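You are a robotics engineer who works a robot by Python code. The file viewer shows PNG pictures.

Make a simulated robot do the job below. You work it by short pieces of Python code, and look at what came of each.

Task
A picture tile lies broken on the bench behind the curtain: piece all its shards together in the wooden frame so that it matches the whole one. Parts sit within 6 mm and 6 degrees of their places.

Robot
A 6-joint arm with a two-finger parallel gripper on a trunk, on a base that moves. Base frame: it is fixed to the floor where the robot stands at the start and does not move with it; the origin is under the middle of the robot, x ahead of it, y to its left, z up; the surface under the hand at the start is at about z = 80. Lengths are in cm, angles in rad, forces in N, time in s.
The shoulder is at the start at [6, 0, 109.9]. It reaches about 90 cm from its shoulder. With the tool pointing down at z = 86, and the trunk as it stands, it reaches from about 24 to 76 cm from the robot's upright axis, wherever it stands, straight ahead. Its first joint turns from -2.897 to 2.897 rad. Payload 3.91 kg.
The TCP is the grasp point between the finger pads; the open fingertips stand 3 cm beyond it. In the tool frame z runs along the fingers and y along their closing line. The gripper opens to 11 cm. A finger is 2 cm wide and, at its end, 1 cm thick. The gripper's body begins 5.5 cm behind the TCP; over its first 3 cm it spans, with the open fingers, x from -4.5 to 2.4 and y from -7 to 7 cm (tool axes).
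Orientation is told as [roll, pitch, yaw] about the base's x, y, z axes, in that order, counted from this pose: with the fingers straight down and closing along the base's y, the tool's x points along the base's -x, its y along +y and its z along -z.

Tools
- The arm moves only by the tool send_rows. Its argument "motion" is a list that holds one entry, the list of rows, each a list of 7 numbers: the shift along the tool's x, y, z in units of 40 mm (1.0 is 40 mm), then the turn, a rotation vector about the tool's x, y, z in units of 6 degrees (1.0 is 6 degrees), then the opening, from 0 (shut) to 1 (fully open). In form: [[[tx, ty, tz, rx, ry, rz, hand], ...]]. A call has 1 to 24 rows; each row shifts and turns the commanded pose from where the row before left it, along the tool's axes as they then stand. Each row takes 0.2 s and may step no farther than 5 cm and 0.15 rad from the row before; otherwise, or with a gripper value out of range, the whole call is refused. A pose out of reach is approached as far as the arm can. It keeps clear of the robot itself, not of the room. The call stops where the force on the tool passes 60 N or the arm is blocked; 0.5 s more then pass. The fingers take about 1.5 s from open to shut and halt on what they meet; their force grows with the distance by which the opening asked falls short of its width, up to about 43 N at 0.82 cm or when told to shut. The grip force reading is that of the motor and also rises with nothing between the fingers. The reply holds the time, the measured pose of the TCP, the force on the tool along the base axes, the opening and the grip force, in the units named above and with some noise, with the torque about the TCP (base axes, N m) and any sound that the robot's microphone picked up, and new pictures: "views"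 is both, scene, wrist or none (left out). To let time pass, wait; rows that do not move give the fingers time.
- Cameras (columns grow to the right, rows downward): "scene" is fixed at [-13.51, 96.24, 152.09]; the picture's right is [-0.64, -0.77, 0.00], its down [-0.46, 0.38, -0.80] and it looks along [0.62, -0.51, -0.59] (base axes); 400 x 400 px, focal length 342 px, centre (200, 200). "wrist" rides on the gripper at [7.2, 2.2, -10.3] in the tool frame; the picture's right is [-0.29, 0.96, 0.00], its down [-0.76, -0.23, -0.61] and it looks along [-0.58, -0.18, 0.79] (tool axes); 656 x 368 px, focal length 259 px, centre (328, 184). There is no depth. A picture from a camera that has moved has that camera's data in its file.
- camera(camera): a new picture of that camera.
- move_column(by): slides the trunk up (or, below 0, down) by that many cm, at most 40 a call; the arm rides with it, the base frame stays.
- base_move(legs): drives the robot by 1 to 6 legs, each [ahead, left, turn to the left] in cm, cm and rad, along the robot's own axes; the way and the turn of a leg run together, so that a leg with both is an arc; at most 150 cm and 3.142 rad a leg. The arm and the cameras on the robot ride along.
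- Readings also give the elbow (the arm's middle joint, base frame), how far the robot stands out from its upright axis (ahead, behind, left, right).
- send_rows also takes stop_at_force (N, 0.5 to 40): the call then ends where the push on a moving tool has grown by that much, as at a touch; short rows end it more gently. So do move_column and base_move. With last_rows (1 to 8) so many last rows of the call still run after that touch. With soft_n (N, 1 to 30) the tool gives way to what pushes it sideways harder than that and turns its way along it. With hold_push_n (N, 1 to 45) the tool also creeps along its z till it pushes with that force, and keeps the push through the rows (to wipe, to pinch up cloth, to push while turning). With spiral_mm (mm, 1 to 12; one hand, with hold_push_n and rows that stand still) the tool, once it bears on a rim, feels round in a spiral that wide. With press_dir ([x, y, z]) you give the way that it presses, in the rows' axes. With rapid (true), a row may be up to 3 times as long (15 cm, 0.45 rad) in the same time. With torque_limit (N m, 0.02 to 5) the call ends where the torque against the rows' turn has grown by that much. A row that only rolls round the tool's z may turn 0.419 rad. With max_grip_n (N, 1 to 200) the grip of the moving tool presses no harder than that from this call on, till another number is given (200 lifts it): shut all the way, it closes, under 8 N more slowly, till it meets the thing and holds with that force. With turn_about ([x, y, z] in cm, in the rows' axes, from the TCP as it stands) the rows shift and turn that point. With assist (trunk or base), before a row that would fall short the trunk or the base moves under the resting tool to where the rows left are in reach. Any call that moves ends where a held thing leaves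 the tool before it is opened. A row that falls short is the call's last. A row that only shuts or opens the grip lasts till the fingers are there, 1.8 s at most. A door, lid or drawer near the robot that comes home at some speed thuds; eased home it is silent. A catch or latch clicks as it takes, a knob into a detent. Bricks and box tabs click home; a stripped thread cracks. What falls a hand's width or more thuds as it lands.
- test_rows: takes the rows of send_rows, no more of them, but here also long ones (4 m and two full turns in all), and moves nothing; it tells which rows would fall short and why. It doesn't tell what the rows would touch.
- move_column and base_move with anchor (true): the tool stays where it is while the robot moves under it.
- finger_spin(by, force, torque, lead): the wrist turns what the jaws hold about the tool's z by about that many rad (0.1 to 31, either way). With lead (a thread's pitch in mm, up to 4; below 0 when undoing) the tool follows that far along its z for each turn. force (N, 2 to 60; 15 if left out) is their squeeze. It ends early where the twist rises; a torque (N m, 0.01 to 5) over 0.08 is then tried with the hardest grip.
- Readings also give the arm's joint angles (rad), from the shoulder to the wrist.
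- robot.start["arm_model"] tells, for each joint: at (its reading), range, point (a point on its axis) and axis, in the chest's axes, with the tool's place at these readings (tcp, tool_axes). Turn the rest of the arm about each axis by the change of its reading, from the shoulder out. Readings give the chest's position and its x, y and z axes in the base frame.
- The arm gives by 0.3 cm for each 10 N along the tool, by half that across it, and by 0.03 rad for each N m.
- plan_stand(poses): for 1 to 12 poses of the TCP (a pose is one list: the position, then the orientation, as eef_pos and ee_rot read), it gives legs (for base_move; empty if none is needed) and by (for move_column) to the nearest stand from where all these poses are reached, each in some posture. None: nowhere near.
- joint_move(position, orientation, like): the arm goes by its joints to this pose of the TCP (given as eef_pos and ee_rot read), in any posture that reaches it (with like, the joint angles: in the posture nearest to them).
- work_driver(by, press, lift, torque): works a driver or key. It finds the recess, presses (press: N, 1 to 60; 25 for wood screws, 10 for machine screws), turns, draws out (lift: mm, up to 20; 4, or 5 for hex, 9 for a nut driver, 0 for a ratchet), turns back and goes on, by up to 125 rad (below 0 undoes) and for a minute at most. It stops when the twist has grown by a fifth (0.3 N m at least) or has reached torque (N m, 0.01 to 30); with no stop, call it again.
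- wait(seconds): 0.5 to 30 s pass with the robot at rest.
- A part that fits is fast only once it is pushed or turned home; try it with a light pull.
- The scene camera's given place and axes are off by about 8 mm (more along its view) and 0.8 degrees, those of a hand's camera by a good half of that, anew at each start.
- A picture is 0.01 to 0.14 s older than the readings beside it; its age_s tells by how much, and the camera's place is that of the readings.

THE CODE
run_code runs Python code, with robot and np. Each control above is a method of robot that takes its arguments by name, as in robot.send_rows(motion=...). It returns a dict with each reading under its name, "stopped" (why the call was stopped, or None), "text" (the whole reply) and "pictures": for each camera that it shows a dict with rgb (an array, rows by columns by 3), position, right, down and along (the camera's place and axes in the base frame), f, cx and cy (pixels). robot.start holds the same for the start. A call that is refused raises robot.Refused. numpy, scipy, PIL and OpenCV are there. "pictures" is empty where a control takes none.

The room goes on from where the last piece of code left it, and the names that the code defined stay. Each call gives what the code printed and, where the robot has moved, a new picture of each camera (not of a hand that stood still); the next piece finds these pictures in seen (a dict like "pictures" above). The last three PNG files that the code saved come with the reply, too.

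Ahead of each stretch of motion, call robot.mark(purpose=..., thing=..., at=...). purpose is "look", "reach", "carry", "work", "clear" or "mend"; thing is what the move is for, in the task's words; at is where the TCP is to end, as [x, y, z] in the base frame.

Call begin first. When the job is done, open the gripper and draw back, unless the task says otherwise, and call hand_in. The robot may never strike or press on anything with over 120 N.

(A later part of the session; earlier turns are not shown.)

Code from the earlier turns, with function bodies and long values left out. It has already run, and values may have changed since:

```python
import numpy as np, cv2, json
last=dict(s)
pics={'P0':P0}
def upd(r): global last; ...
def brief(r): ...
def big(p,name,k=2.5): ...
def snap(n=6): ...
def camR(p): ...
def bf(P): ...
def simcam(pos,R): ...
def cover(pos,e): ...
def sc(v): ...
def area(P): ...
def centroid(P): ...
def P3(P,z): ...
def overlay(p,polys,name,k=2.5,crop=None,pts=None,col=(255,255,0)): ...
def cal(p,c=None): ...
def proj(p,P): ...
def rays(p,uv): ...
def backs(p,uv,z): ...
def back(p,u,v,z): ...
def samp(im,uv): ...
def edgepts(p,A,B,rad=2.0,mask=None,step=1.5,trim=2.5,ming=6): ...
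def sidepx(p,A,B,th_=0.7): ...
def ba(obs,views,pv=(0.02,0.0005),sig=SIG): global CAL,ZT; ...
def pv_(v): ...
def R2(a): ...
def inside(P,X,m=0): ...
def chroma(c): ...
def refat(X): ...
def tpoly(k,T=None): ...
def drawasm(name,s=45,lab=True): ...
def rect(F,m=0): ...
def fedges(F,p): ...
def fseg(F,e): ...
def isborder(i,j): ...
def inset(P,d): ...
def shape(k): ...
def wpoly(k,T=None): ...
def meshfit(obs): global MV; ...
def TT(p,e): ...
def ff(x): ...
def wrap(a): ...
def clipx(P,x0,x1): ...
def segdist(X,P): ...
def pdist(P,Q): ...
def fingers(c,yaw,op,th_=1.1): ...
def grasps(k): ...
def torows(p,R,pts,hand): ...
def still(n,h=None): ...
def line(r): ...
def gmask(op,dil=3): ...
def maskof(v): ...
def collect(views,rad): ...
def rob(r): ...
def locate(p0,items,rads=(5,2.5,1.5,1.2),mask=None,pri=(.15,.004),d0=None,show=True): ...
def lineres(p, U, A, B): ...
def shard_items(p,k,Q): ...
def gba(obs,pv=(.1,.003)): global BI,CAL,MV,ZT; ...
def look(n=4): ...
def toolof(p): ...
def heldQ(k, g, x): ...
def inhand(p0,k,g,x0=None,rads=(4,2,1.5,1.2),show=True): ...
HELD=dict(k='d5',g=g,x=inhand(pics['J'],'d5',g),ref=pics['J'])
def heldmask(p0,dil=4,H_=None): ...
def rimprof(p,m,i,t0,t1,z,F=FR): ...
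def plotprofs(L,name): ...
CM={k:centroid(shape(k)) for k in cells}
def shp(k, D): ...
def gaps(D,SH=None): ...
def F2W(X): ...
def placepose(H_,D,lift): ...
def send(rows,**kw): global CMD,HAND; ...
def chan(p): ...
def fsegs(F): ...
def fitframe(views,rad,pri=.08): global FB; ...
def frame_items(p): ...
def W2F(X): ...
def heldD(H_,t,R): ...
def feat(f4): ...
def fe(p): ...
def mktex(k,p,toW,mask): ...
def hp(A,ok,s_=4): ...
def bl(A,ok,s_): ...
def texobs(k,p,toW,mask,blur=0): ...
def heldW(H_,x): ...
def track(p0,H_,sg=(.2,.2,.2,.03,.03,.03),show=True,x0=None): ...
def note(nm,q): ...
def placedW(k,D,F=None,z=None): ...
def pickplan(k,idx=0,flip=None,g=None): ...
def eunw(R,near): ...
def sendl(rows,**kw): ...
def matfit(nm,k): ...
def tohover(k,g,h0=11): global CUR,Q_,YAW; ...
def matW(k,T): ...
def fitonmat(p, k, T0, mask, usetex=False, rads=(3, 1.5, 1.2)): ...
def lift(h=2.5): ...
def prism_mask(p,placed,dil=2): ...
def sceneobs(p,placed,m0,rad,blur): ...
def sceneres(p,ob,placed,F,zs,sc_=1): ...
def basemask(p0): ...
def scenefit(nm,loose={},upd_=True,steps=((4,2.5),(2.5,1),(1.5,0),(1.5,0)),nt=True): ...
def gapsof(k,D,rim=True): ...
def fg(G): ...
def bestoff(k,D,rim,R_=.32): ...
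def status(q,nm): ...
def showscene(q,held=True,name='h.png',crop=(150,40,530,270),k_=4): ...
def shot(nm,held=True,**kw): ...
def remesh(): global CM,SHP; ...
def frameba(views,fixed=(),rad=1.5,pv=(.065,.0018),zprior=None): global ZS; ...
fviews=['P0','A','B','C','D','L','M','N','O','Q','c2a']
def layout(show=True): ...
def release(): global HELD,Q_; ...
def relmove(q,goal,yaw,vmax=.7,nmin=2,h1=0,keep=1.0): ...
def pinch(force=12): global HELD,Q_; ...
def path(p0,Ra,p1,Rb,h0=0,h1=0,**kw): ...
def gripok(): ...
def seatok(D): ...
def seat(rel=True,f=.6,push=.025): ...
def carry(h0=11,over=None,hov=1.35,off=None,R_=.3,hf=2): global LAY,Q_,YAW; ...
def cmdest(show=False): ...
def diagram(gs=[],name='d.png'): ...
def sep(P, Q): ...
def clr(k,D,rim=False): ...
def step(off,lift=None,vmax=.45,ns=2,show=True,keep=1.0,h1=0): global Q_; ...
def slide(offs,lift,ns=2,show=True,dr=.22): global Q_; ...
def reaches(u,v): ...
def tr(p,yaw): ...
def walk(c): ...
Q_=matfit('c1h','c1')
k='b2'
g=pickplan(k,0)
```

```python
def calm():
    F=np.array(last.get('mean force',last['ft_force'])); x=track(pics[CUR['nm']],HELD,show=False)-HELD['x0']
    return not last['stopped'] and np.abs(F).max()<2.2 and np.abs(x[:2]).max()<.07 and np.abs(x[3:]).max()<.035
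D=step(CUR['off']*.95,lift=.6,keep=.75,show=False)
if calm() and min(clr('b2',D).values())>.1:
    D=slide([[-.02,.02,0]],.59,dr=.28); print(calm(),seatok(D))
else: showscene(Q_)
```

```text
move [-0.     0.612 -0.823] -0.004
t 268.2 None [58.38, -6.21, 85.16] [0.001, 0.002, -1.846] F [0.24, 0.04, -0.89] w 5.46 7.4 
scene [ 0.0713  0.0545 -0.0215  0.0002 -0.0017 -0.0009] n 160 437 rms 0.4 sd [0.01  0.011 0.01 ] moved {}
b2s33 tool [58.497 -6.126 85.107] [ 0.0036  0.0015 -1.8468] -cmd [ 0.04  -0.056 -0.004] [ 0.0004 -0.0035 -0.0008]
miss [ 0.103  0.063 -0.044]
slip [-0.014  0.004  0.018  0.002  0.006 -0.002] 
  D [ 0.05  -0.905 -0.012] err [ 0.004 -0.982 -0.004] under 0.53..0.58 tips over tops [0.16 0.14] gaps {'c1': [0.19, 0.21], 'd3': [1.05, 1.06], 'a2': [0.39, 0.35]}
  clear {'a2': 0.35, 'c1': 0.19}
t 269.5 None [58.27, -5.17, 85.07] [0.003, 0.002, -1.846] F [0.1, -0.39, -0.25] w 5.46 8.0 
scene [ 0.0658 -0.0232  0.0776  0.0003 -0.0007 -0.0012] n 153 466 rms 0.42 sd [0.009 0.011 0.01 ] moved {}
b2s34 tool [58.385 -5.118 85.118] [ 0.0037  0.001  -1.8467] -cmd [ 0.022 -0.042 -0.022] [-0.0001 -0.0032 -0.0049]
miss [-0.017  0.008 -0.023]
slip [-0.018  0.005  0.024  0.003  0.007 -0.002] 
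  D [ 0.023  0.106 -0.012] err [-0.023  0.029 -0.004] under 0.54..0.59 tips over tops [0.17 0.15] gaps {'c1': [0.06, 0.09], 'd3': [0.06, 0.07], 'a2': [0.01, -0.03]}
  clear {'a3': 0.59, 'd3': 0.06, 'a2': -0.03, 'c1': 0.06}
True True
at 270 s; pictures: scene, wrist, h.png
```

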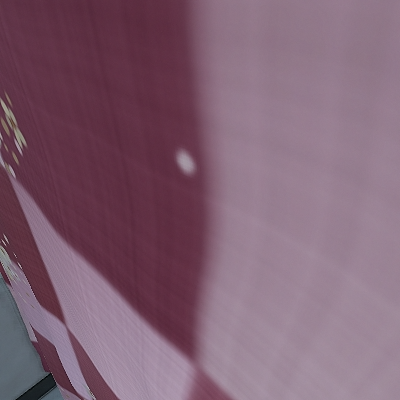

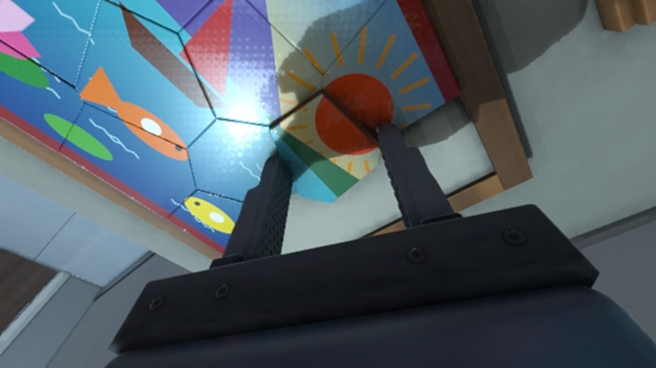

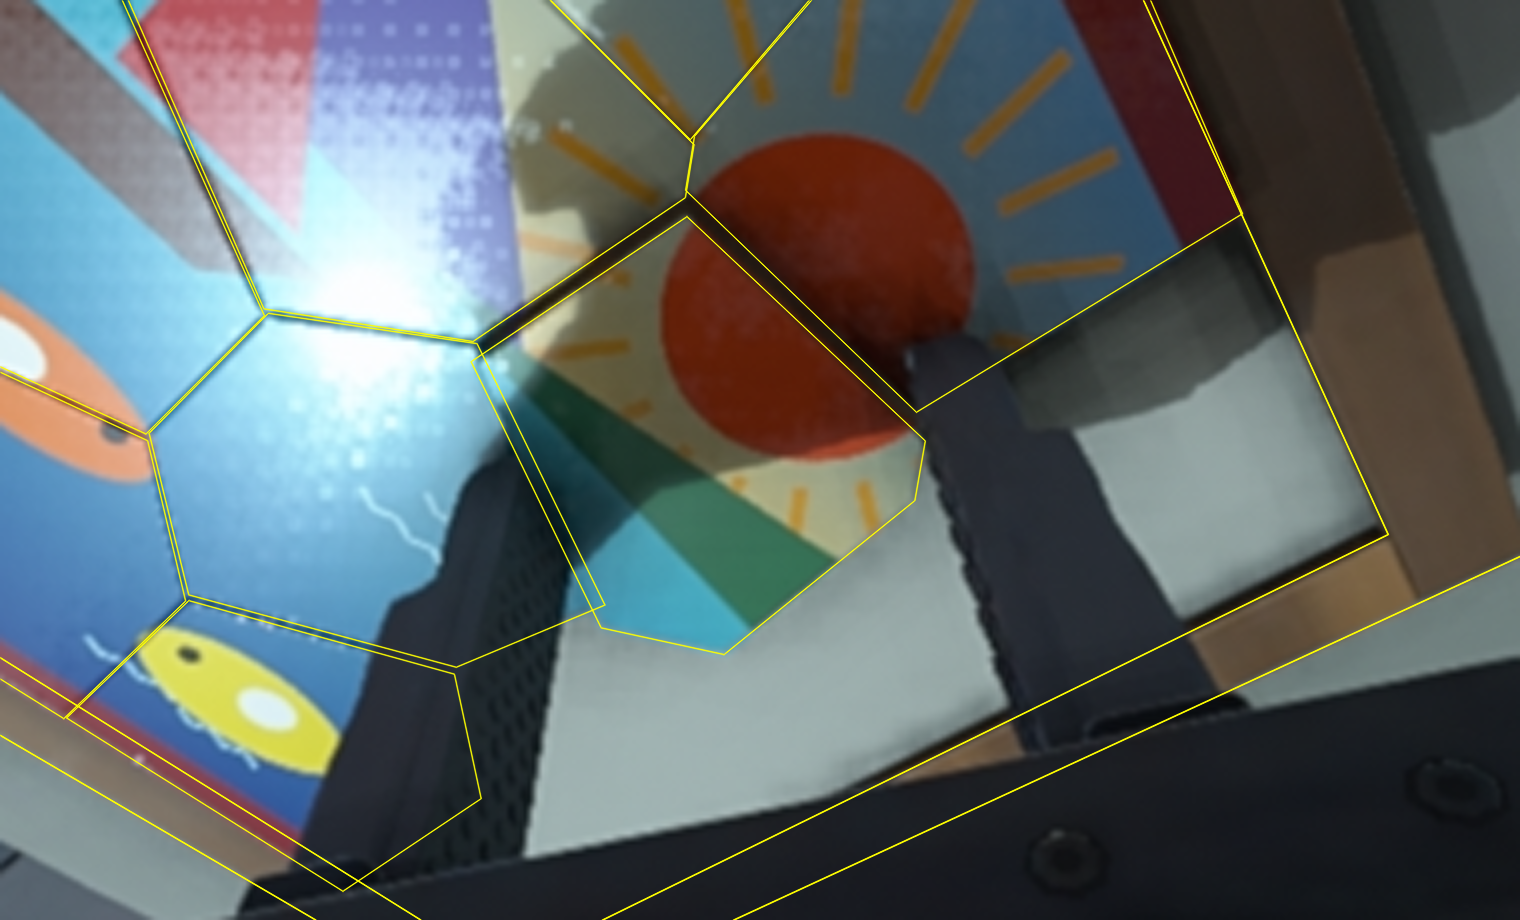

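```python
fviews.append(CUR['nm']); release()
LAY=layout()
print(shape('d4').round(2),CM['d4'])
for g_ in grasps('d4')[:2]: print({a:(np.round(b,2) if a not in('k','clr') else b) for a,b in g_.items()})
for ds in (0,.3,.6,.9):
    g_=dict(grasps('d4')[0]); g_['c']=g_['c']+[-ds,0]; g_['s']=ds; pickplan('d4',g=g_,flip=None)
for fl in (0,np.pi): pickplan('d4',0,flip=fl); pickplan('d4',2,flip=fl)
print(LAY['d4'],fg(gapsof('d4',LAY['d4'])))
```

```text
t 270.3 None [58.27, -5.16, 85.08] [0.002, 0.002, -1.838] F [0.21, 0.03, -0.02] w 6.29 0.1 
scene [ 0.0521  0.0064  0.0071  0.0002 -0.0007 -0.0003] n 146 569 rms 0.39 sd [0.009 0.011 0.01 ] moved {}
b2r tool [58.386 -5.108 85.13 ] [ 0.0027  0.0014 -1.838 ] -cmd [ 0.018 -0.027 -0.008] [ 0.0005 -0.0022  0.0035]
track [ 0.005 -0.001 -0.007 -0.001 -0.001  0.   ] n 112 rms 0.33 sd [0.027 0.008 0.046 0.007 0.01  0.003]
b2 D [ 0.007  0.096 -0.012] drift [-0.016 -0.01  -0.   ] top height [-0.01 -0.   -0.   -0.01 -0.01 -0.01] gaps {'c1': [0.08, 0.1], 'd3': [0.07, 0.08], 'a2': [0.0, -0.04]}
open joints min 0.044 med 0.067; border [0.08, 9.0, 0.14, 0.16]
[[  5.23  -8.41]
 [  4.62  -9.17]
 [  6.57 -14.98]
 [  9.99 -14.98]
 [  9.99  -8.43]] [  7.71415474 -11.46078663]
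{'k': 'd4', 'cost': np.float64(0.61), 'edge': np.int64(4), 'a': np.float64(3.14), 's': np.float64(0.0), 'w': np.float64(6.56), 'c': array([  7.71, -11.7 ]), 'mar': np.float64(0.0), 'sl': np.float64(0.0), 'ov': np.float64(1.86), 'vx': np.float64(0.93), 'clr': [(np.float64(1.84), 'c4'), (np.float64(4.78), 'd5')]}
{'k': 'd4', 'cost': np.float64(0.61), 'edge': np.int64(2), 'a': np.float64(0.0), 's': np.float64(0.0), 'w': np.float64(6.56), 'c': array([  7.71, -11.7 ]), 'mar': np.float64(-0.0), 'sl': np.float64(0.0), 'ov': np.float64(1.86), 'vx': np.float64(-0.93), 'clr': [(np.float64(1.84), 'c4'), (np.float64(4.8), 'd5')]}
d4 w 6.56 s 0.00 yS -1.41 yT -3.06 reach 68.9 68.5 clr [(7.13, 'c3'), (23.03, 'a5')]
d4 w 6.56 s 0.30 yS -1.41 yT -3.06 reach 68.8 68.3 clr [(6.89, 'c3'), (23.08, 'a5')]
d4 w 6.56 s 0.60 yS -1.41 yT -3.06 reach 68.6 68.0 clr [(6.64, 'c3'), (23.14, 'a5')]
d4 w 6.56 s 0.90 yS -1.41 yT -3.06 reach 68.5 67.8 clr [(6.39, 'c3'), (23.2, 'a5')]
d4 w 6.56 s 0.00 yS -1.41 yT -3.06 reach 68.9 68.5 clr [(7.13, 'c3'), (23.03, 'a5')]
d4 w 5.33 s -1.85 yS 0.49 yT -1.16 reach 66.9 66.8 clr [(6.15, 'c3'), (23.14, 'a5')]
d4 w 6.56 s 0.00 yS 1.73 yT 0.08 reach 68.9 68.5 clr [(7.13, 'c3'), (23.03, 'a5')]
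d4 w 5.33 s -1.85 yS 3.63 yT 1.98 reach 66.9 66.8 clr [(6.15, 'c3'), (23.14, 'a5')]
[-0.04723123  0.11284129 -0.00181817] {'c1': [0.08, 0.15], 'b2': [0.05, 0.06], 'right': [0.18, 0.17], 'top': [0.09, 0.08]}
at 270 s; pictures: scene, wrist, h.png
```

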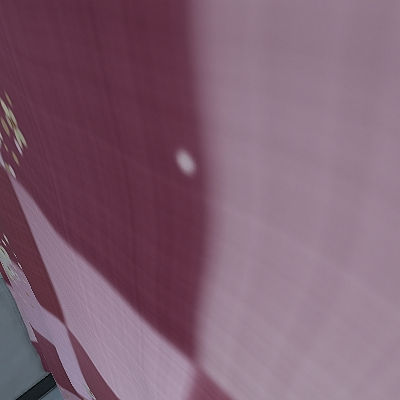

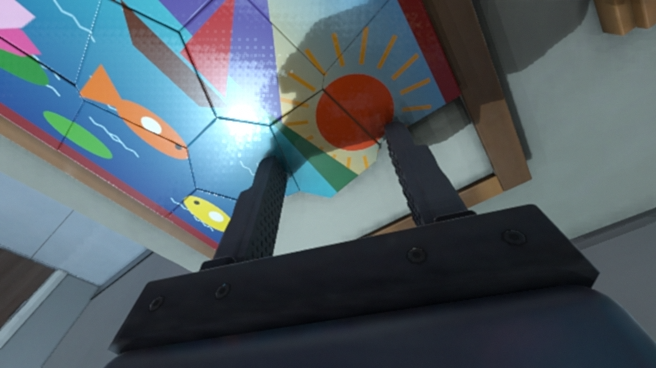

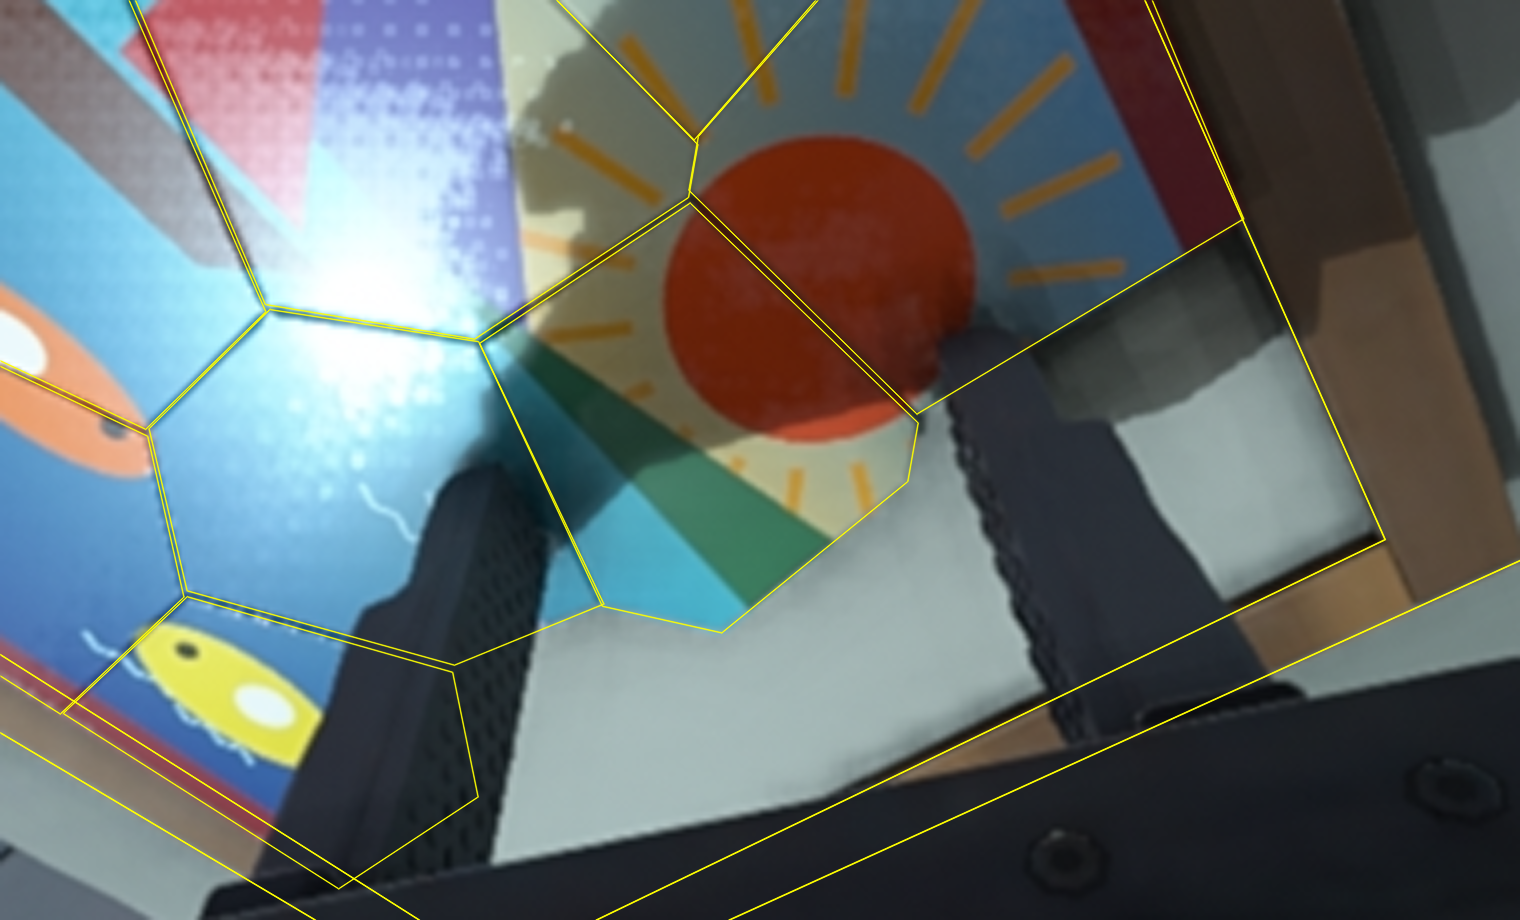

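```python
k='d4'; g=dict(grasps(k)[0]); g['c']=g['c']+[-.45,0]; g['s']=.45; g=pickplan(k,g=g,flip=np.pi); tohover(k,g); print(last['joint angles'])
```

```text
d4 w 6.56 s 0.45 yS 1.73 yT 0.08 reach 68.7 68.2 clr [(6.76, 'c3'), (23.11, 'a5')]
t 277.4 None [69.93, 72.51, 85.52] [0.002, 0.006, 1.73] F [0.41, -0.17, 0.05] w 7.48 0.1 
locate [-0.0514 -0.0868 -0.0398 -0.0003 -0.     -0.0001] n 153 rms 0.175 sd [0.0104 0.013  0.0193 0.0019 0.0019 0.0016]
d4h tool [69.965 72.431 85.491] [0.0014 0.0059 1.7301] -cmd [ 0.129 -0.056  0.002] [-0.0058  0.0004  0.0032]
[-0.562, 1.499, 0.0, 0.262, -0.003, 1.382, -1.162]
at 277 s; pictures: scene, wrist, h.png
```

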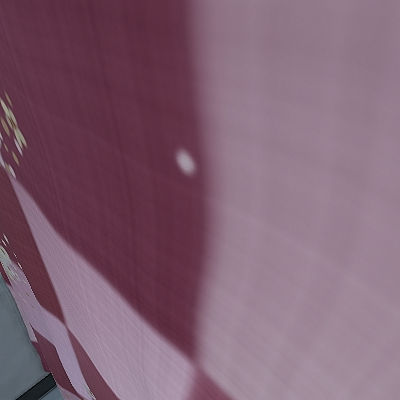

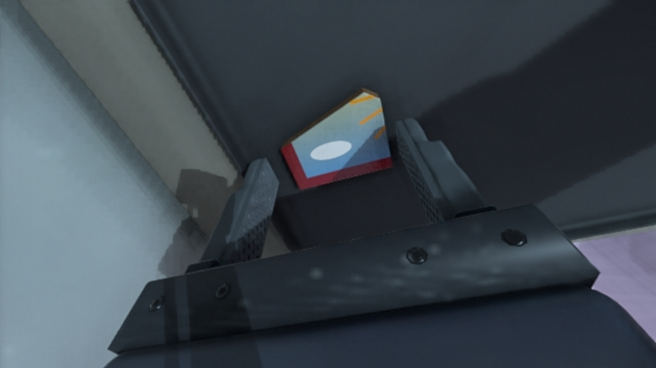

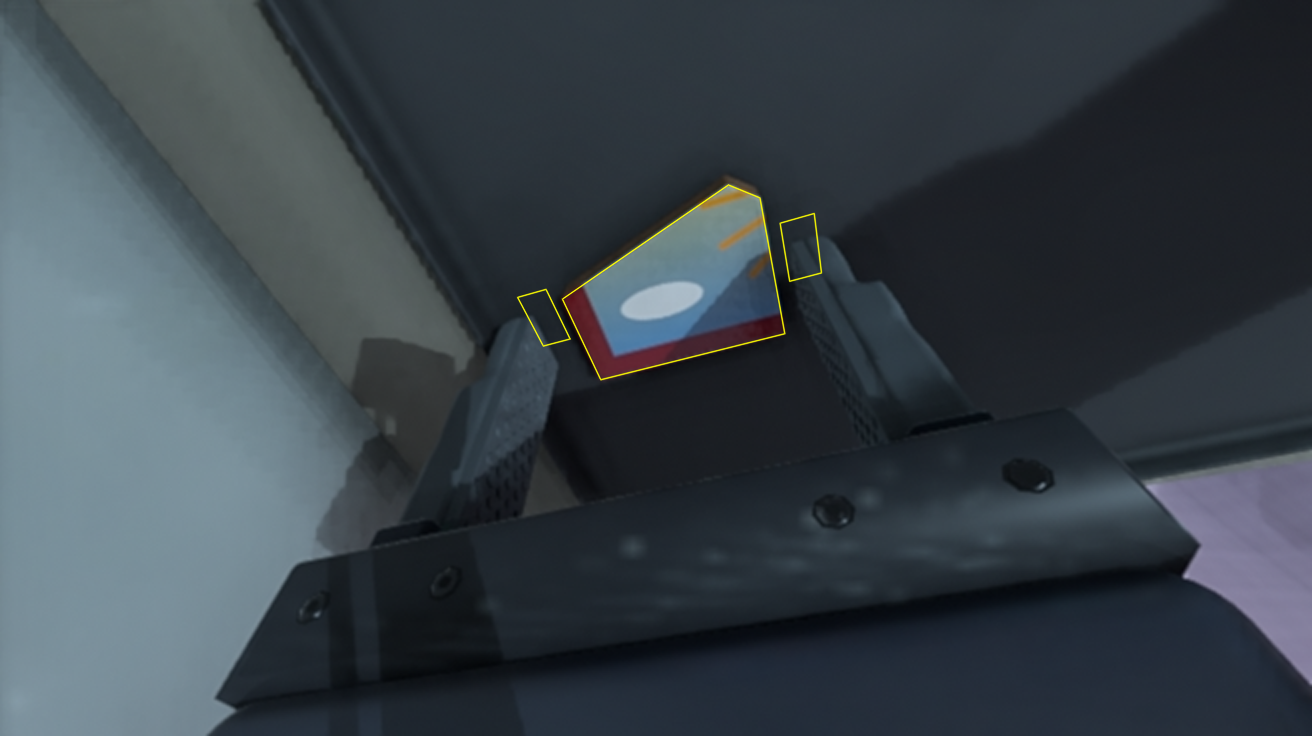

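```python
pinch(13); print(last['joint angles'])
if gripok(): carry(hf=1.6); print(last['joint angles'])
```

```text
on mat shift [ 0. -0.  0.] rms 0.12
t 279.5 None [70.05, 72.44, 83.68] [-0.002, 0.004, 1.722] F [-0.25, -0.03, 0.18] w 6.54 10.3 
no neighbours need at least one array to concatenate
d4g tool [70.067 72.536 83.651] [-0.0002  0.0038  1.722 ] -cmd [ 0.145 -0.024 -0.094] [-0.0031 -0.0009 -0.0015]
miss [ 0.174 -0.019 -0.146]
on mat shift [ 0.202  0.049 -0.003] rms 0.35
held [ 0.073 -0.035 -2.544  0.    -0.004  0.002] depth 0.46 w model 6.56
track [ 0.014 -0.007 -0.016  0.003  0.008  0.002] n 117 rms 0.36 sd [0.019 0.007 0.031 0.005 0.005 0.003]
[-0.562, 1.538, 0.0, 0.237, -0.003, 1.367, -1.154]
CHECK GRIP
at 280 s; pictures: scene, wrist, h.png
```

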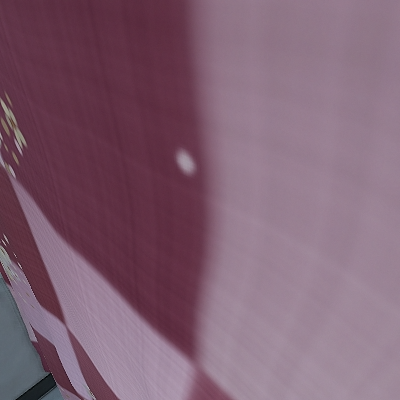

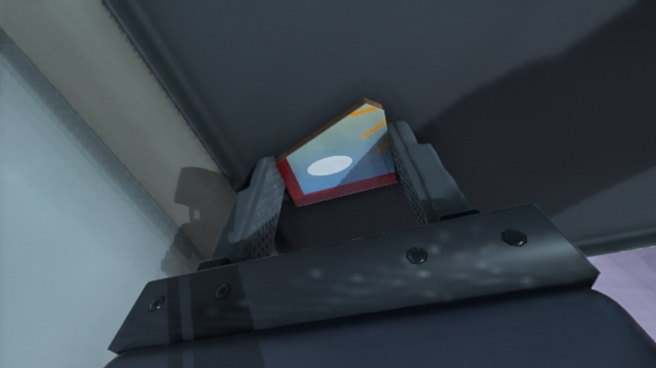

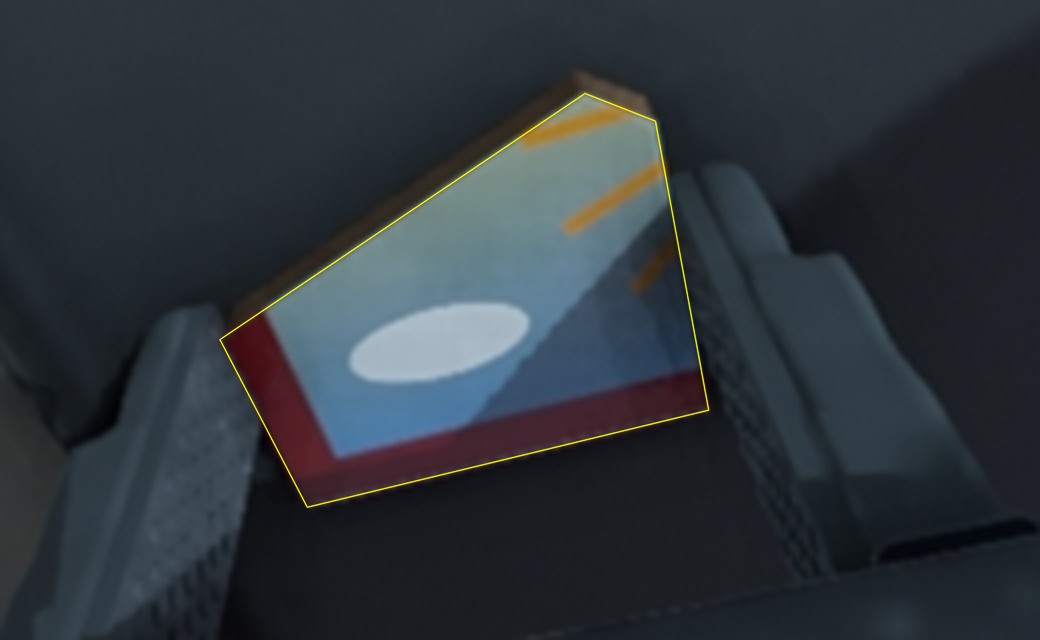

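```python
carry(hf=1.5); print(last['joint angles'])
```

```text
open joints min 0.044 med 0.067; border [0.08, 9.0, 0.14, 0.16]
target [-0.047  0.113 -0.002] {'c1': [0.08, 0.15], 'b2': [0.05, 0.06], 'right': [0.18, 0.17], 'top': [0.09, 0.08]} inside [-0.01 -0.07  0.  ] 0.08 over rim [ 0.14 -0.27  0.  ] 0.32 True
t 284.8 None [63.2, -9.48, 85.92] [-0.004, 0.004, 0.079] F [-0.05, 0.16, -0.33] w 6.54 10.8 
scene [-0.0063 -0.026   0.0453  0.0003  0.0003 -0.001 ] n 169 323 rms 0.35 sd [0.016 0.013 0.015] moved {}
d4a tool [63.245 -9.429 85.866] [-0.003   0.004   0.0787] -cmd [-0.132  0.115  0.004] [-0.0033  0.0036  0.0029]
slip [-0.017  0.005  0.029 -0.001 -0.008 -0.002] 
  D [-0.032 -0.09   0.002] err [ 0.015 -0.203  0.003] under 1.36..1.37 tips over tops [0.9  0.92] gaps {'c1': [0.27, 0.35], 'b2': [0.18, 0.2], 'right': [-0.03, -0.02], 'top': [0.06, 0.07]}
[0.726, 1.471, 0.0, 0.312, -0.005, 1.358, -0.798]
at 285 s; pictures: scene, wrist, h.png
```

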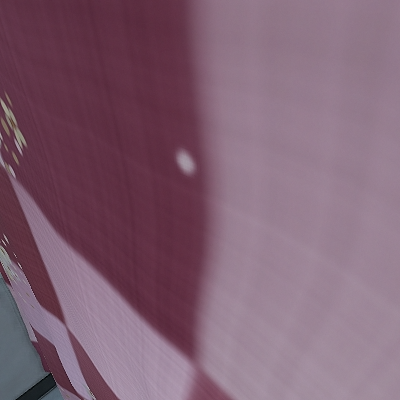

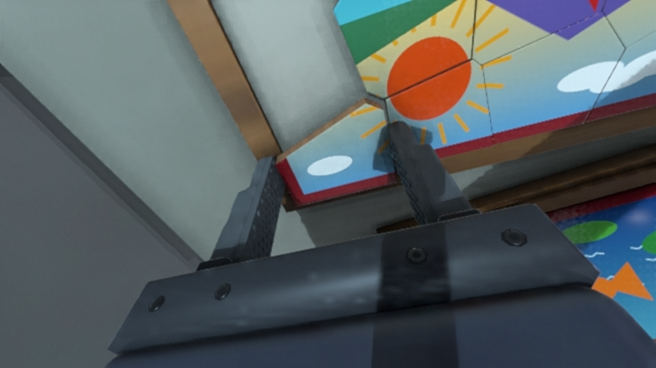

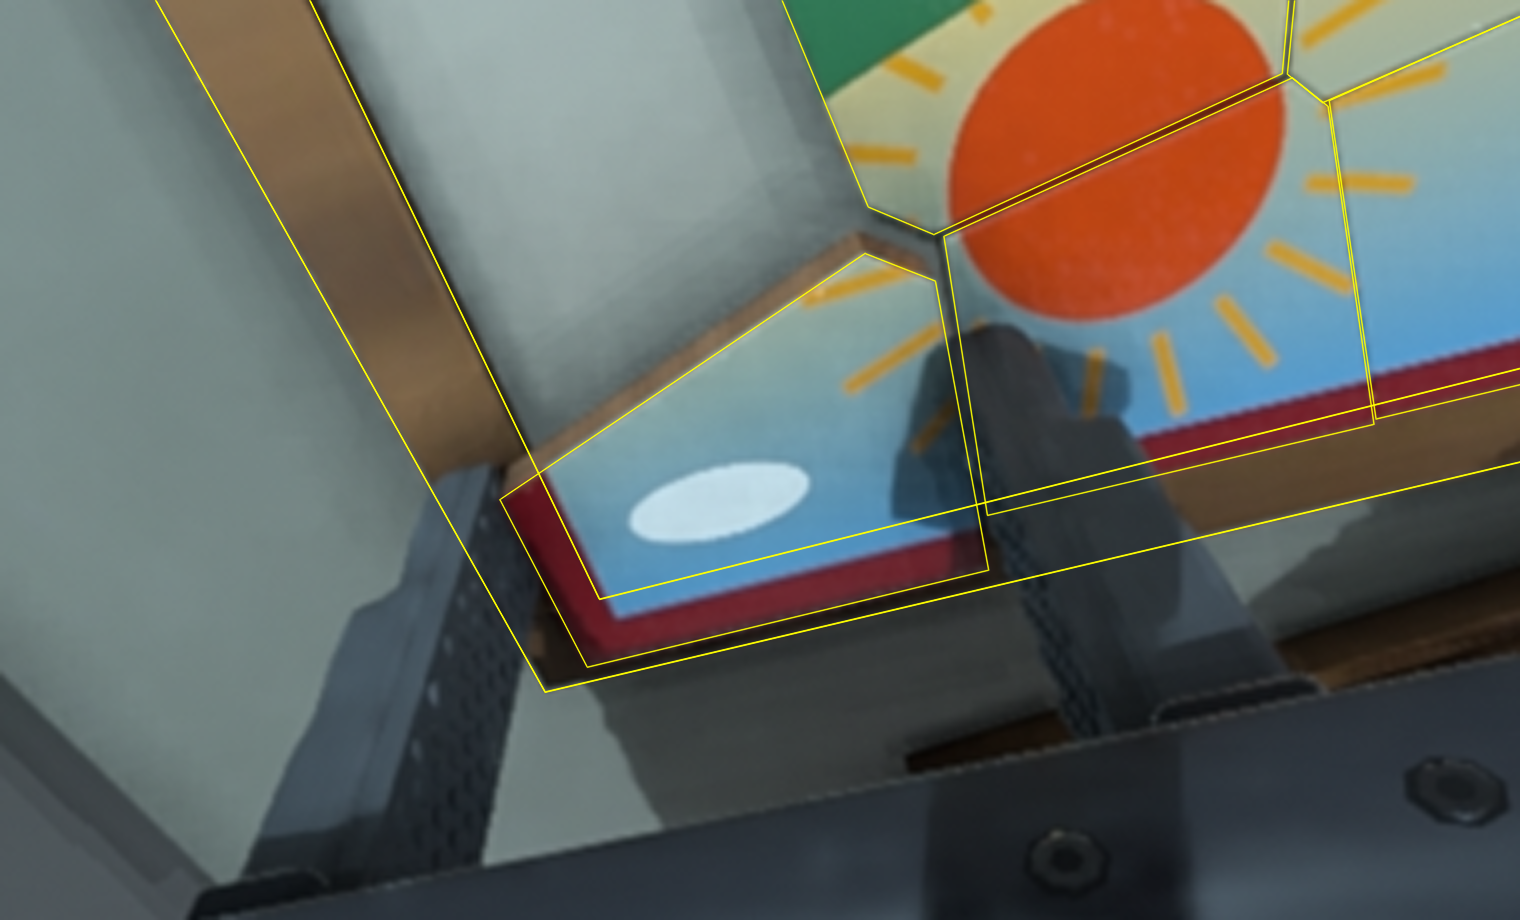

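```python
seat(f=.7,push=.035)
```

```text
move [ 0.069  0.016 -0.699] -0.0033
t 285.9 None [63.22, -9.46, 85.27] [-0.002, 0.005, 0.069] F [0.27, 0.63, -0.54] w 6.54 10.3 
scene [-0.026   0.0293 -0.024   0.0003  0.     -0.0001] n 180 308 rms 0.36 sd [0.016 0.012 0.014] moved {}
d4s35 tool [63.218 -9.381 85.243] [-0.0025  0.0041  0.0695] -cmd [-0.13   0.077  0.068] [-0.0026  0.0037 -0.0026]
miss [-0.096  0.033  0.076]
slip [-0.015  0.004  0.026 -0.001 -0.007 -0.002] 
  D [-0.053 -0.042 -0.008] err [-0.006 -0.155 -0.006] under 0.73..0.75 tips over tops [0.28 0.3 ] gaps {'c1': [0.25, 0.28], 'b2': [0.15, 0.15], 'right': [0.03, 0.0], 'top': [0.11, 0.06]}
  clear {'c1': 0.25, 'b2': 0.15, 'rim': 0.0}
move [-0.037  0.173 -0.096] 0.0059
t 287.0 None [63.24, -9.45, 85.23] [-0.002, 0.006, 0.077] F [-0.48, -0.09, -0.49] w 6.54 10.7 
scene [ 0.0071  0.0142  0.0344  0.0005 -0.0002 -0.    ] n 176 309 rms 0.36 sd [0.016 0.012 0.014] moved {}
d4s36 tool [63.238 -9.375 85.196] [-0.0016  0.005   0.0785] -cmd [-0.062 -0.078  0.104] [-0.0017  0.0045  0.0006]
miss [ 0.056 -0.167  0.049]
slip [-0.015  0.004  0.026 -0.    -0.008 -0.002] 
  D [-0.038 -0.031  0.001] err [ 0.009 -0.144  0.003] under 0.69..0.70 tips over tops [0.23 0.25] gaps {'c1': [0.22, 0.29], 'b2': [0.15, 0.16], 'right': [0.03, 0.03], 'top': [0.07, 0.08]}
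  clear {'c1': 0.22, 'b2': 0.15, 'rim': 0.03}
move [-0.056  0.167 -0.049] -0.0031
t 288.1 None [63.35, -9.26, 85.09] [-0.002, 0.006, 0.077] F [0.39, -0.19, -0.57] w 6.54 10.6 
scene [ 0.0025  0.029  -0.01    0.0002 -0.0003 -0.0003] n 175 311 rms 0.37 sd [0.016 0.012 0.013] moved {}
d4s37 tool [63.242 -9.151 85.09 ] [-0.0016  0.005   0.0782] -cmd [-0.003 -0.02   0.042] [-0.0015  0.0043  0.0033]
miss [ 0.061  0.056 -0.057]
slip [-0.014  0.003  0.025 -0.001 -0.008 -0.002] 
  D [-0.014  0.192  0.001] err [0.033 0.079 0.003] under 0.58..0.59 tips over tops [0.13 0.14] gaps {'c1': [0.0, 0.07], 'b2': [0.03, 0.04], 'right': [0.25, 0.26], 'top': [0.04, 0.05]}
  clear {'c1': 0.0, 'b2': 0.03, 'rim': 0.04}
t 288.9 None [63.19, -9.26, 85.09] [-0.001, -0.004, 0.071] F [0.16, -0.03, -0.13] w 7.22 0.0 
scene [-0.0519 -0.0136  0.0095  0.0008  0.0014  0.0004] n 182 418 rms 0.35 sd [0.015 0.011 0.011] moved {'d4': [0.018, 0.028, -0.011]}
d4r tool [63.136 -9.184 85.061] [-0.0011 -0.0025  0.0729] -cmd [-0.096 -0.047  0.011] [-0.0005 -0.003  -0.0018]
track [-0.029  0.011  0.043  0.002 -0.001  0.   ] n 117 rms 0.33 sd [0.022 0.008 0.038 0.006 0.006 0.004]
d4 D [ 0.004  0.22  -0.01 ] drift [ 0.018  0.028 -0.011] top height [0.05 0.04 0.04 0.04 0.05] gaps {'c1': [0.0, 0.01], 'b2': [0.02, 0.02], 'right': [0.29, 0.26], 'top': [0.07, -0.0]}
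at 289 s; pictures: scene, wrist, h.png
```

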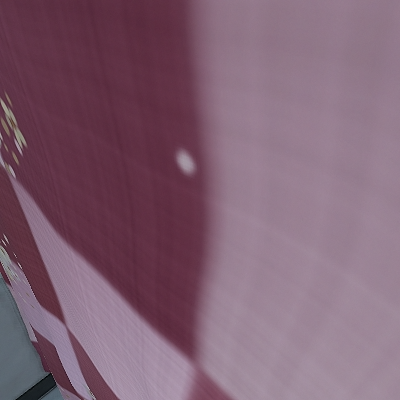

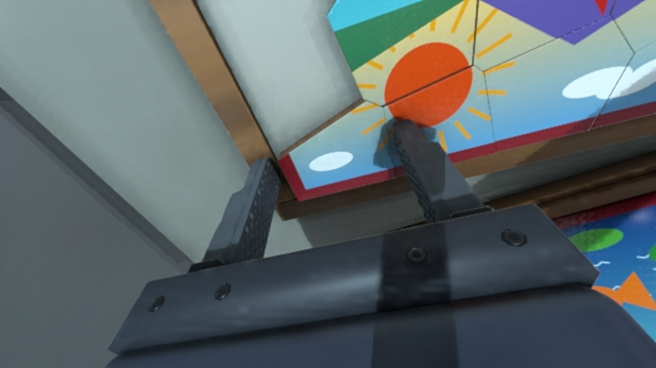

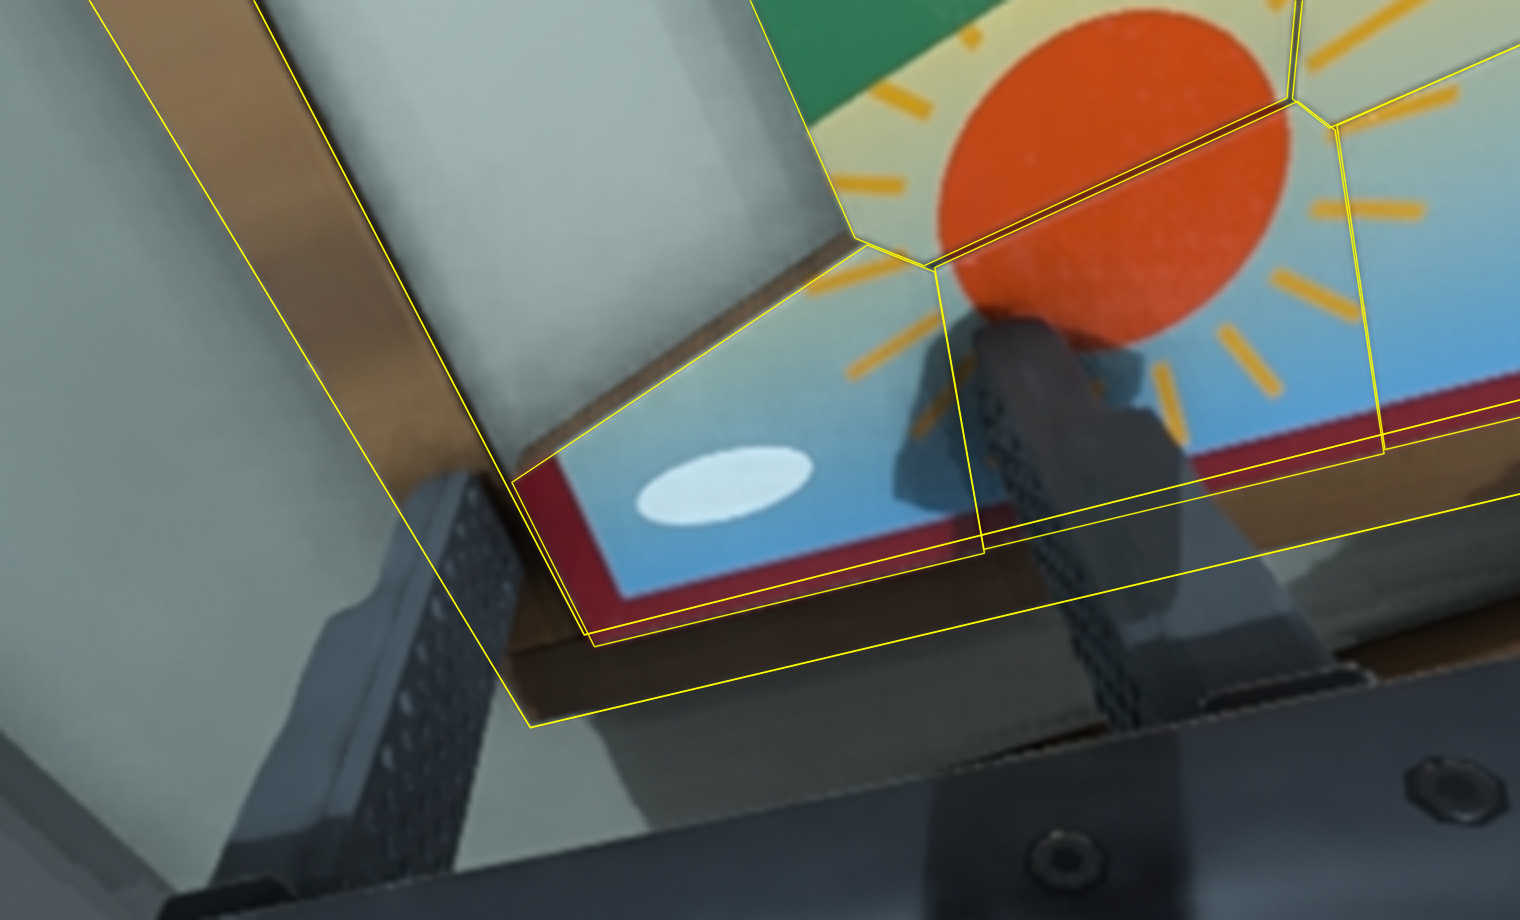

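```python
k='c3'; g=pickplan(k,1); tohover(k,g)
```

```text
c3 w 5.28 s 0.20 yS 0.39 yT -0.91 reach 56.1 61.6 clr [(14.62, 'b1'), (17.98, 'a5')]
t 294.0 None [61.17, 63.17, 85.6] [-0.003, 0.001, 0.391] F [-0.17, 0.03, -0.28] w 6.3 0.1 
locate [ 0.0017  0.0678 -0.0465  0.0006  0.0002  0.0015] n 146 rms 0.234 sd [0.0122 0.0105 0.0184 0.0019 0.0019 0.0016]
c3h tool [61.163 63.22  85.533] [-0.0019 -0.0006  0.3931] -cmd [0.115 0.073 0.035] [-0.0015 -0.0013  0.0016]
at 294 s; pictures: scene, wrist, h.png
```

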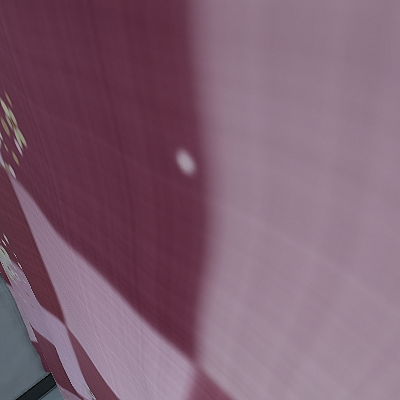

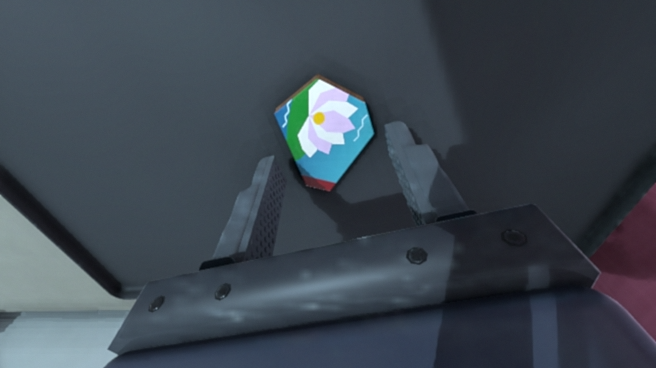

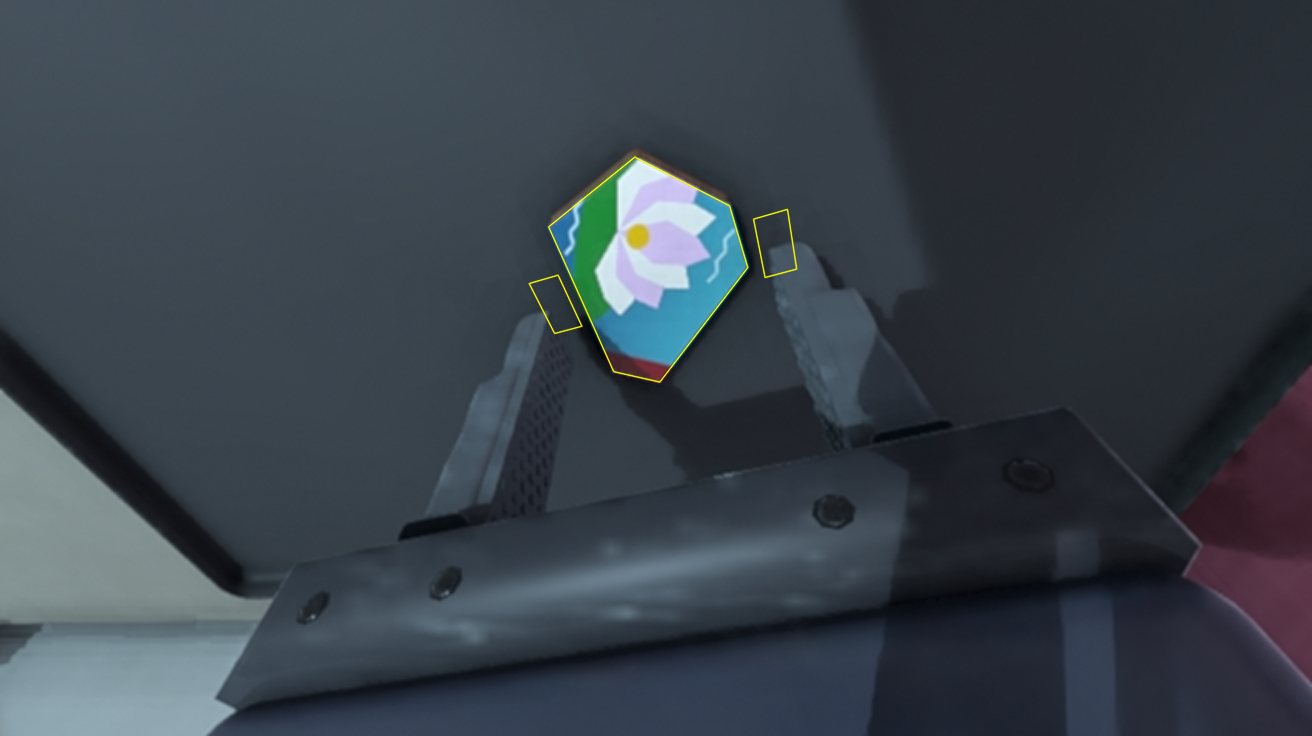

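```python
pinch()
if gripok(): carry(R_=.5,hf=1.6)
```

```text
on mat shift [ 0.    -0.001 -0.003] rms 0.15
t 296.6 None [60.89, 62.98, 83.92] [-0.003, 0.0, 0.383] F [0.0, 0.16, 0.05] w 5.21 11.1 
no neighbours need at least one array to concatenate
c3g tool [60.982 63.091 83.834] [-0.0033  0.      0.3835] -cmd [0.006 0.013 0.048] [-0.0031 -0.0012 -0.0034]
miss [-0.043 -0.018  0.037]
on mat shift [ 0.037 -0.051 -0.   ] rms 0.44
held [ 0.062 -0.052 -2.727  0.003 -0.     0.005] depth 0.27 w model 5.28
track [-0.049  0.016  0.088 -0.001  0.002 -0.001] n 161 rms 0.33 sd [0.01  0.004 0.017 0.004 0.004 0.002]
open joints min 0.038 med 0.089; border [9.0, 9.0, 0.14, 0.16]
target [ 0.051  0.11  -0.002] {'b2': [0.04, 0.05], 'a2': [0.11, 0.12], 'b3': [0.05, 0.09], 'right': [0.17, 0.17]} inside [-0.01 -0.06  0.  ] 0.08 over rim [-0.01 -0.5   0.  ] 0.34 True
t 301.9 None [54.19, -10.06, 86.04] [-0.001, -0.002, -0.915] F [-0.02, -0.17, -0.75] w 5.21 11.1 
scene [ 0.0492  0.003  -0.022   0.0008 -0.0016  0.0007] n 195 528 rms 0.4 sd [0.011 0.012 0.009] moved {'a2': [-0.042, -0.002, -0.007]}
c3a tool [54.268 -9.941 85.97 ] [ 0.001  -0.0023 -0.9142] -cmd [-0.02   0.198 -0.062] [-0.0012 -0.0021 -0.0015]
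slip [ 0.001 -0.    -0.003 -0.003 -0.004 -0.001] 
  D [ 0.106 -0.49  -0.004] err [ 0.055 -0.6   -0.001] under 1.27..1.30 tips over tops [1.02 1.01] gaps {'b2': [0.35, 0.37], 'a2': [0.67, 0.69], 'b3': [0.47, 0.5], 'right': [-0.43, -0.43]}
at 302 s; pictures: scene, wrist, h.png
```

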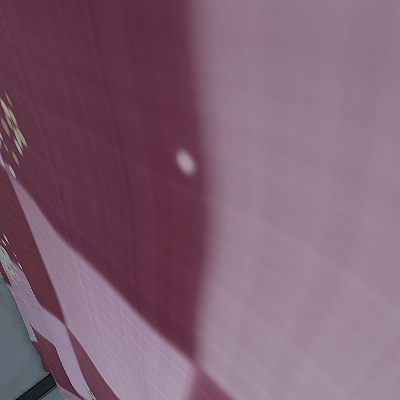

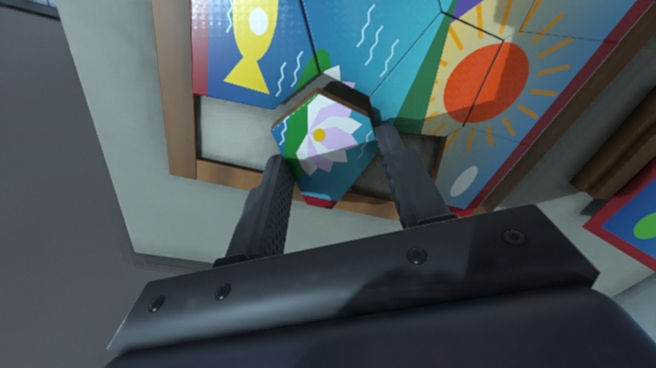

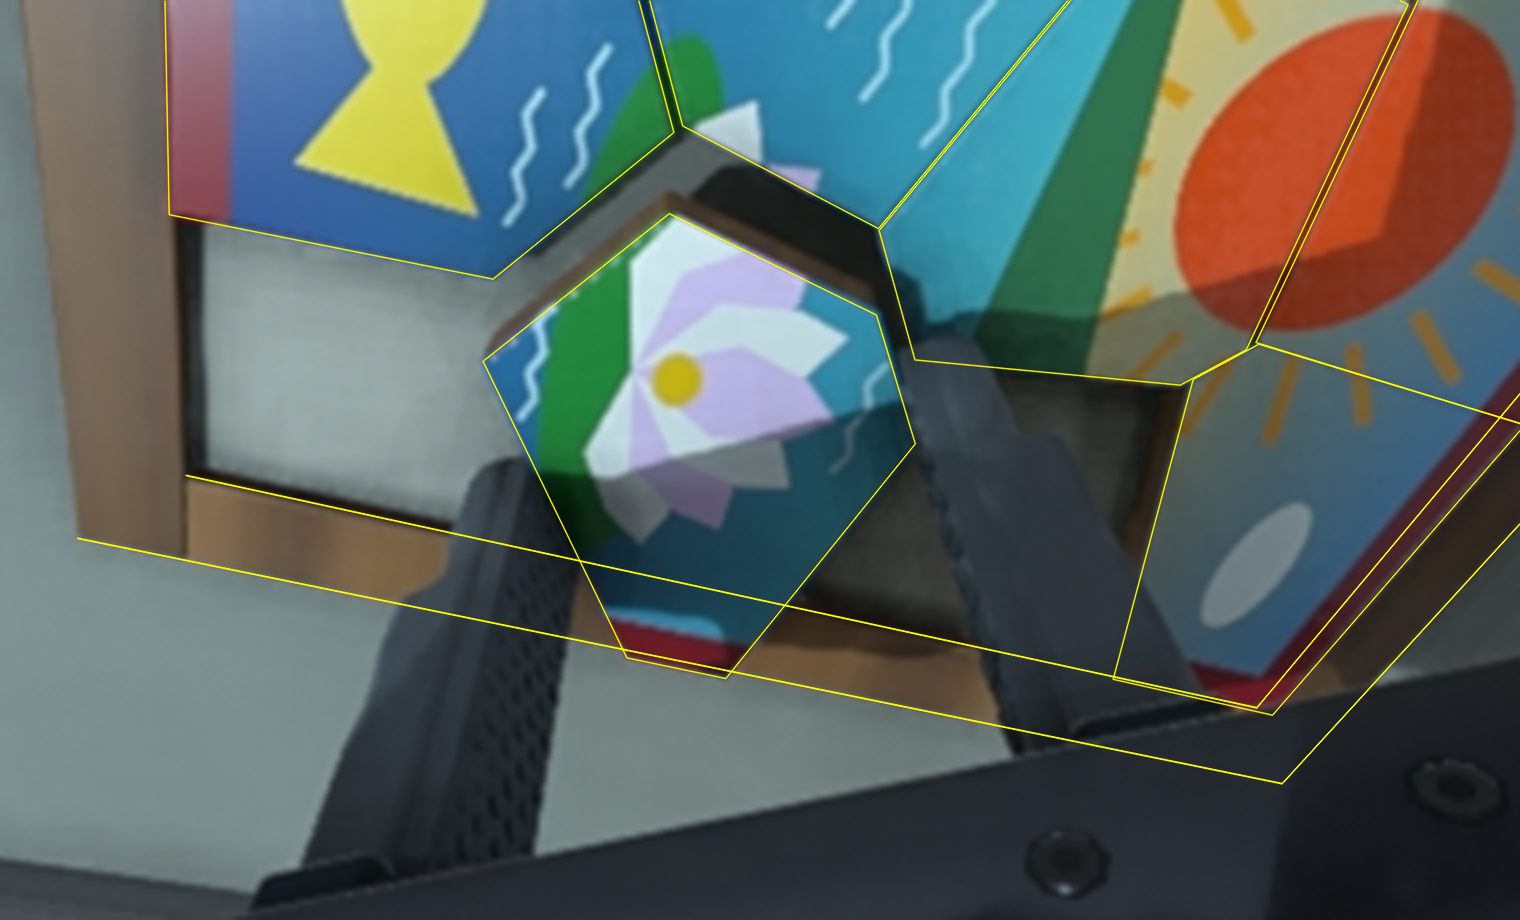

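```python
seat(f=.75,push=.03)
```

```text
move [-0.072  0.216 -0.676] 0.0014
t 303.0 None [54.22, -9.83, 85.36] [-0.001, -0.002, -0.915] F [-0.1, -0.37, -0.58] w 5.21 11.2 
scene [-0.095   0.045   0.0503  0.001  -0.0011  0.0004] n 201 541 rms 0.41 sd [0.01  0.011 0.008] moved {}
c3s38 tool [54.18  -9.749 85.312] [ 0.0014 -0.0019 -0.9139] -cmd [-0.033  0.055 -0.012] [-0.0007 -0.0022 -0.0022]
miss [-0.017 -0.025  0.018]
slip [ 0.003 -0.001 -0.004 -0.003 -0.004 -0.001] 
  D [ 0.035 -0.291 -0.003] err [-0.016 -0.401 -0.001] under 0.61..0.64 tips over tops [0.36 0.35] gaps {'b2': [0.29, 0.31], 'a2': [0.48, 0.51], 'b3': [0.29, 0.32], 'right': [-0.23, -0.23]}
  clear {'a2': 0.48, 'b3': 0.29, 'b2': 0.29, 'rim': -0.23}
move [-0.012  0.429 -0.078] 0.0011
t 304.3 None [54.04, -9.42, 85.28] [-0.001, -0.002, -0.915] F [-0.23, 0.08, -0.6] w 5.21 11.4 
scene [ 0.019   0.021   0.0594  0.0008 -0.0012  0.0005] n 221 545 rms 0.41 sd [0.01  0.011 0.008] moved {}
c3s39 tool [54.109 -9.33  85.298] [ 0.0014 -0.0024 -0.9138] -cmd [-0.085  0.04   0.048] [-0.001  -0.0024 -0.002 ]
miss [-0.058 -0.01   0.064]
slip [ 0.003 -0.001 -0.006 -0.003 -0.004 -0.001] 
  D [ 0.     0.131 -0.003] err [-0.051  0.021 -0.001] under 0.59..0.63 tips over tops [0.35 0.34] gaps {'b2': [0.07, 0.08], 'a2': [0.07, 0.1], 'b3': [0.05, 0.07], 'right': [0.19, 0.19]}
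  clear {'a2': 0.07, 'b3': 0.05, 'b2': 0.07, 'rim': 0.19}
t 305.1 None [54.03, -9.42, 85.3] [-0.001, 0.0, -0.915] F [-0.05, 0.05, -0.12] w 6.04 0.0 
scene [ 0.0193  0.0195  0.0601  0.0007 -0.0013  0.0004] n 218 687 rms 0.39 sd [0.01  0.01  0.008] moved {'c3': [0.021, 0.069, -0.008]}
c3r tool [54.1   -9.333 85.315] [ 0.0013 -0.001  -0.9139] -cmd [-0.086  0.033  0.061] [ 0.0001 -0.0015 -0.0021]
track [ 0.005 -0.002 -0.008  0.001 -0.005 -0.   ] n 160 rms 0.41 sd [0.011 0.005 0.021 0.006 0.005 0.002]
c3 D [ 0.022  0.2   -0.011] drift [ 0.021  0.069 -0.008] top height [-0.03 -0.03  0.    0.01 -0.   -0.01] gaps {'b2': [0.01, 0.02], 'a2': [0.01, 0.01], 'b3': [0.05, 0.03], 'right': [0.26, 0.25]}
at 305 s; pictures: scene, wrist, h.png
```

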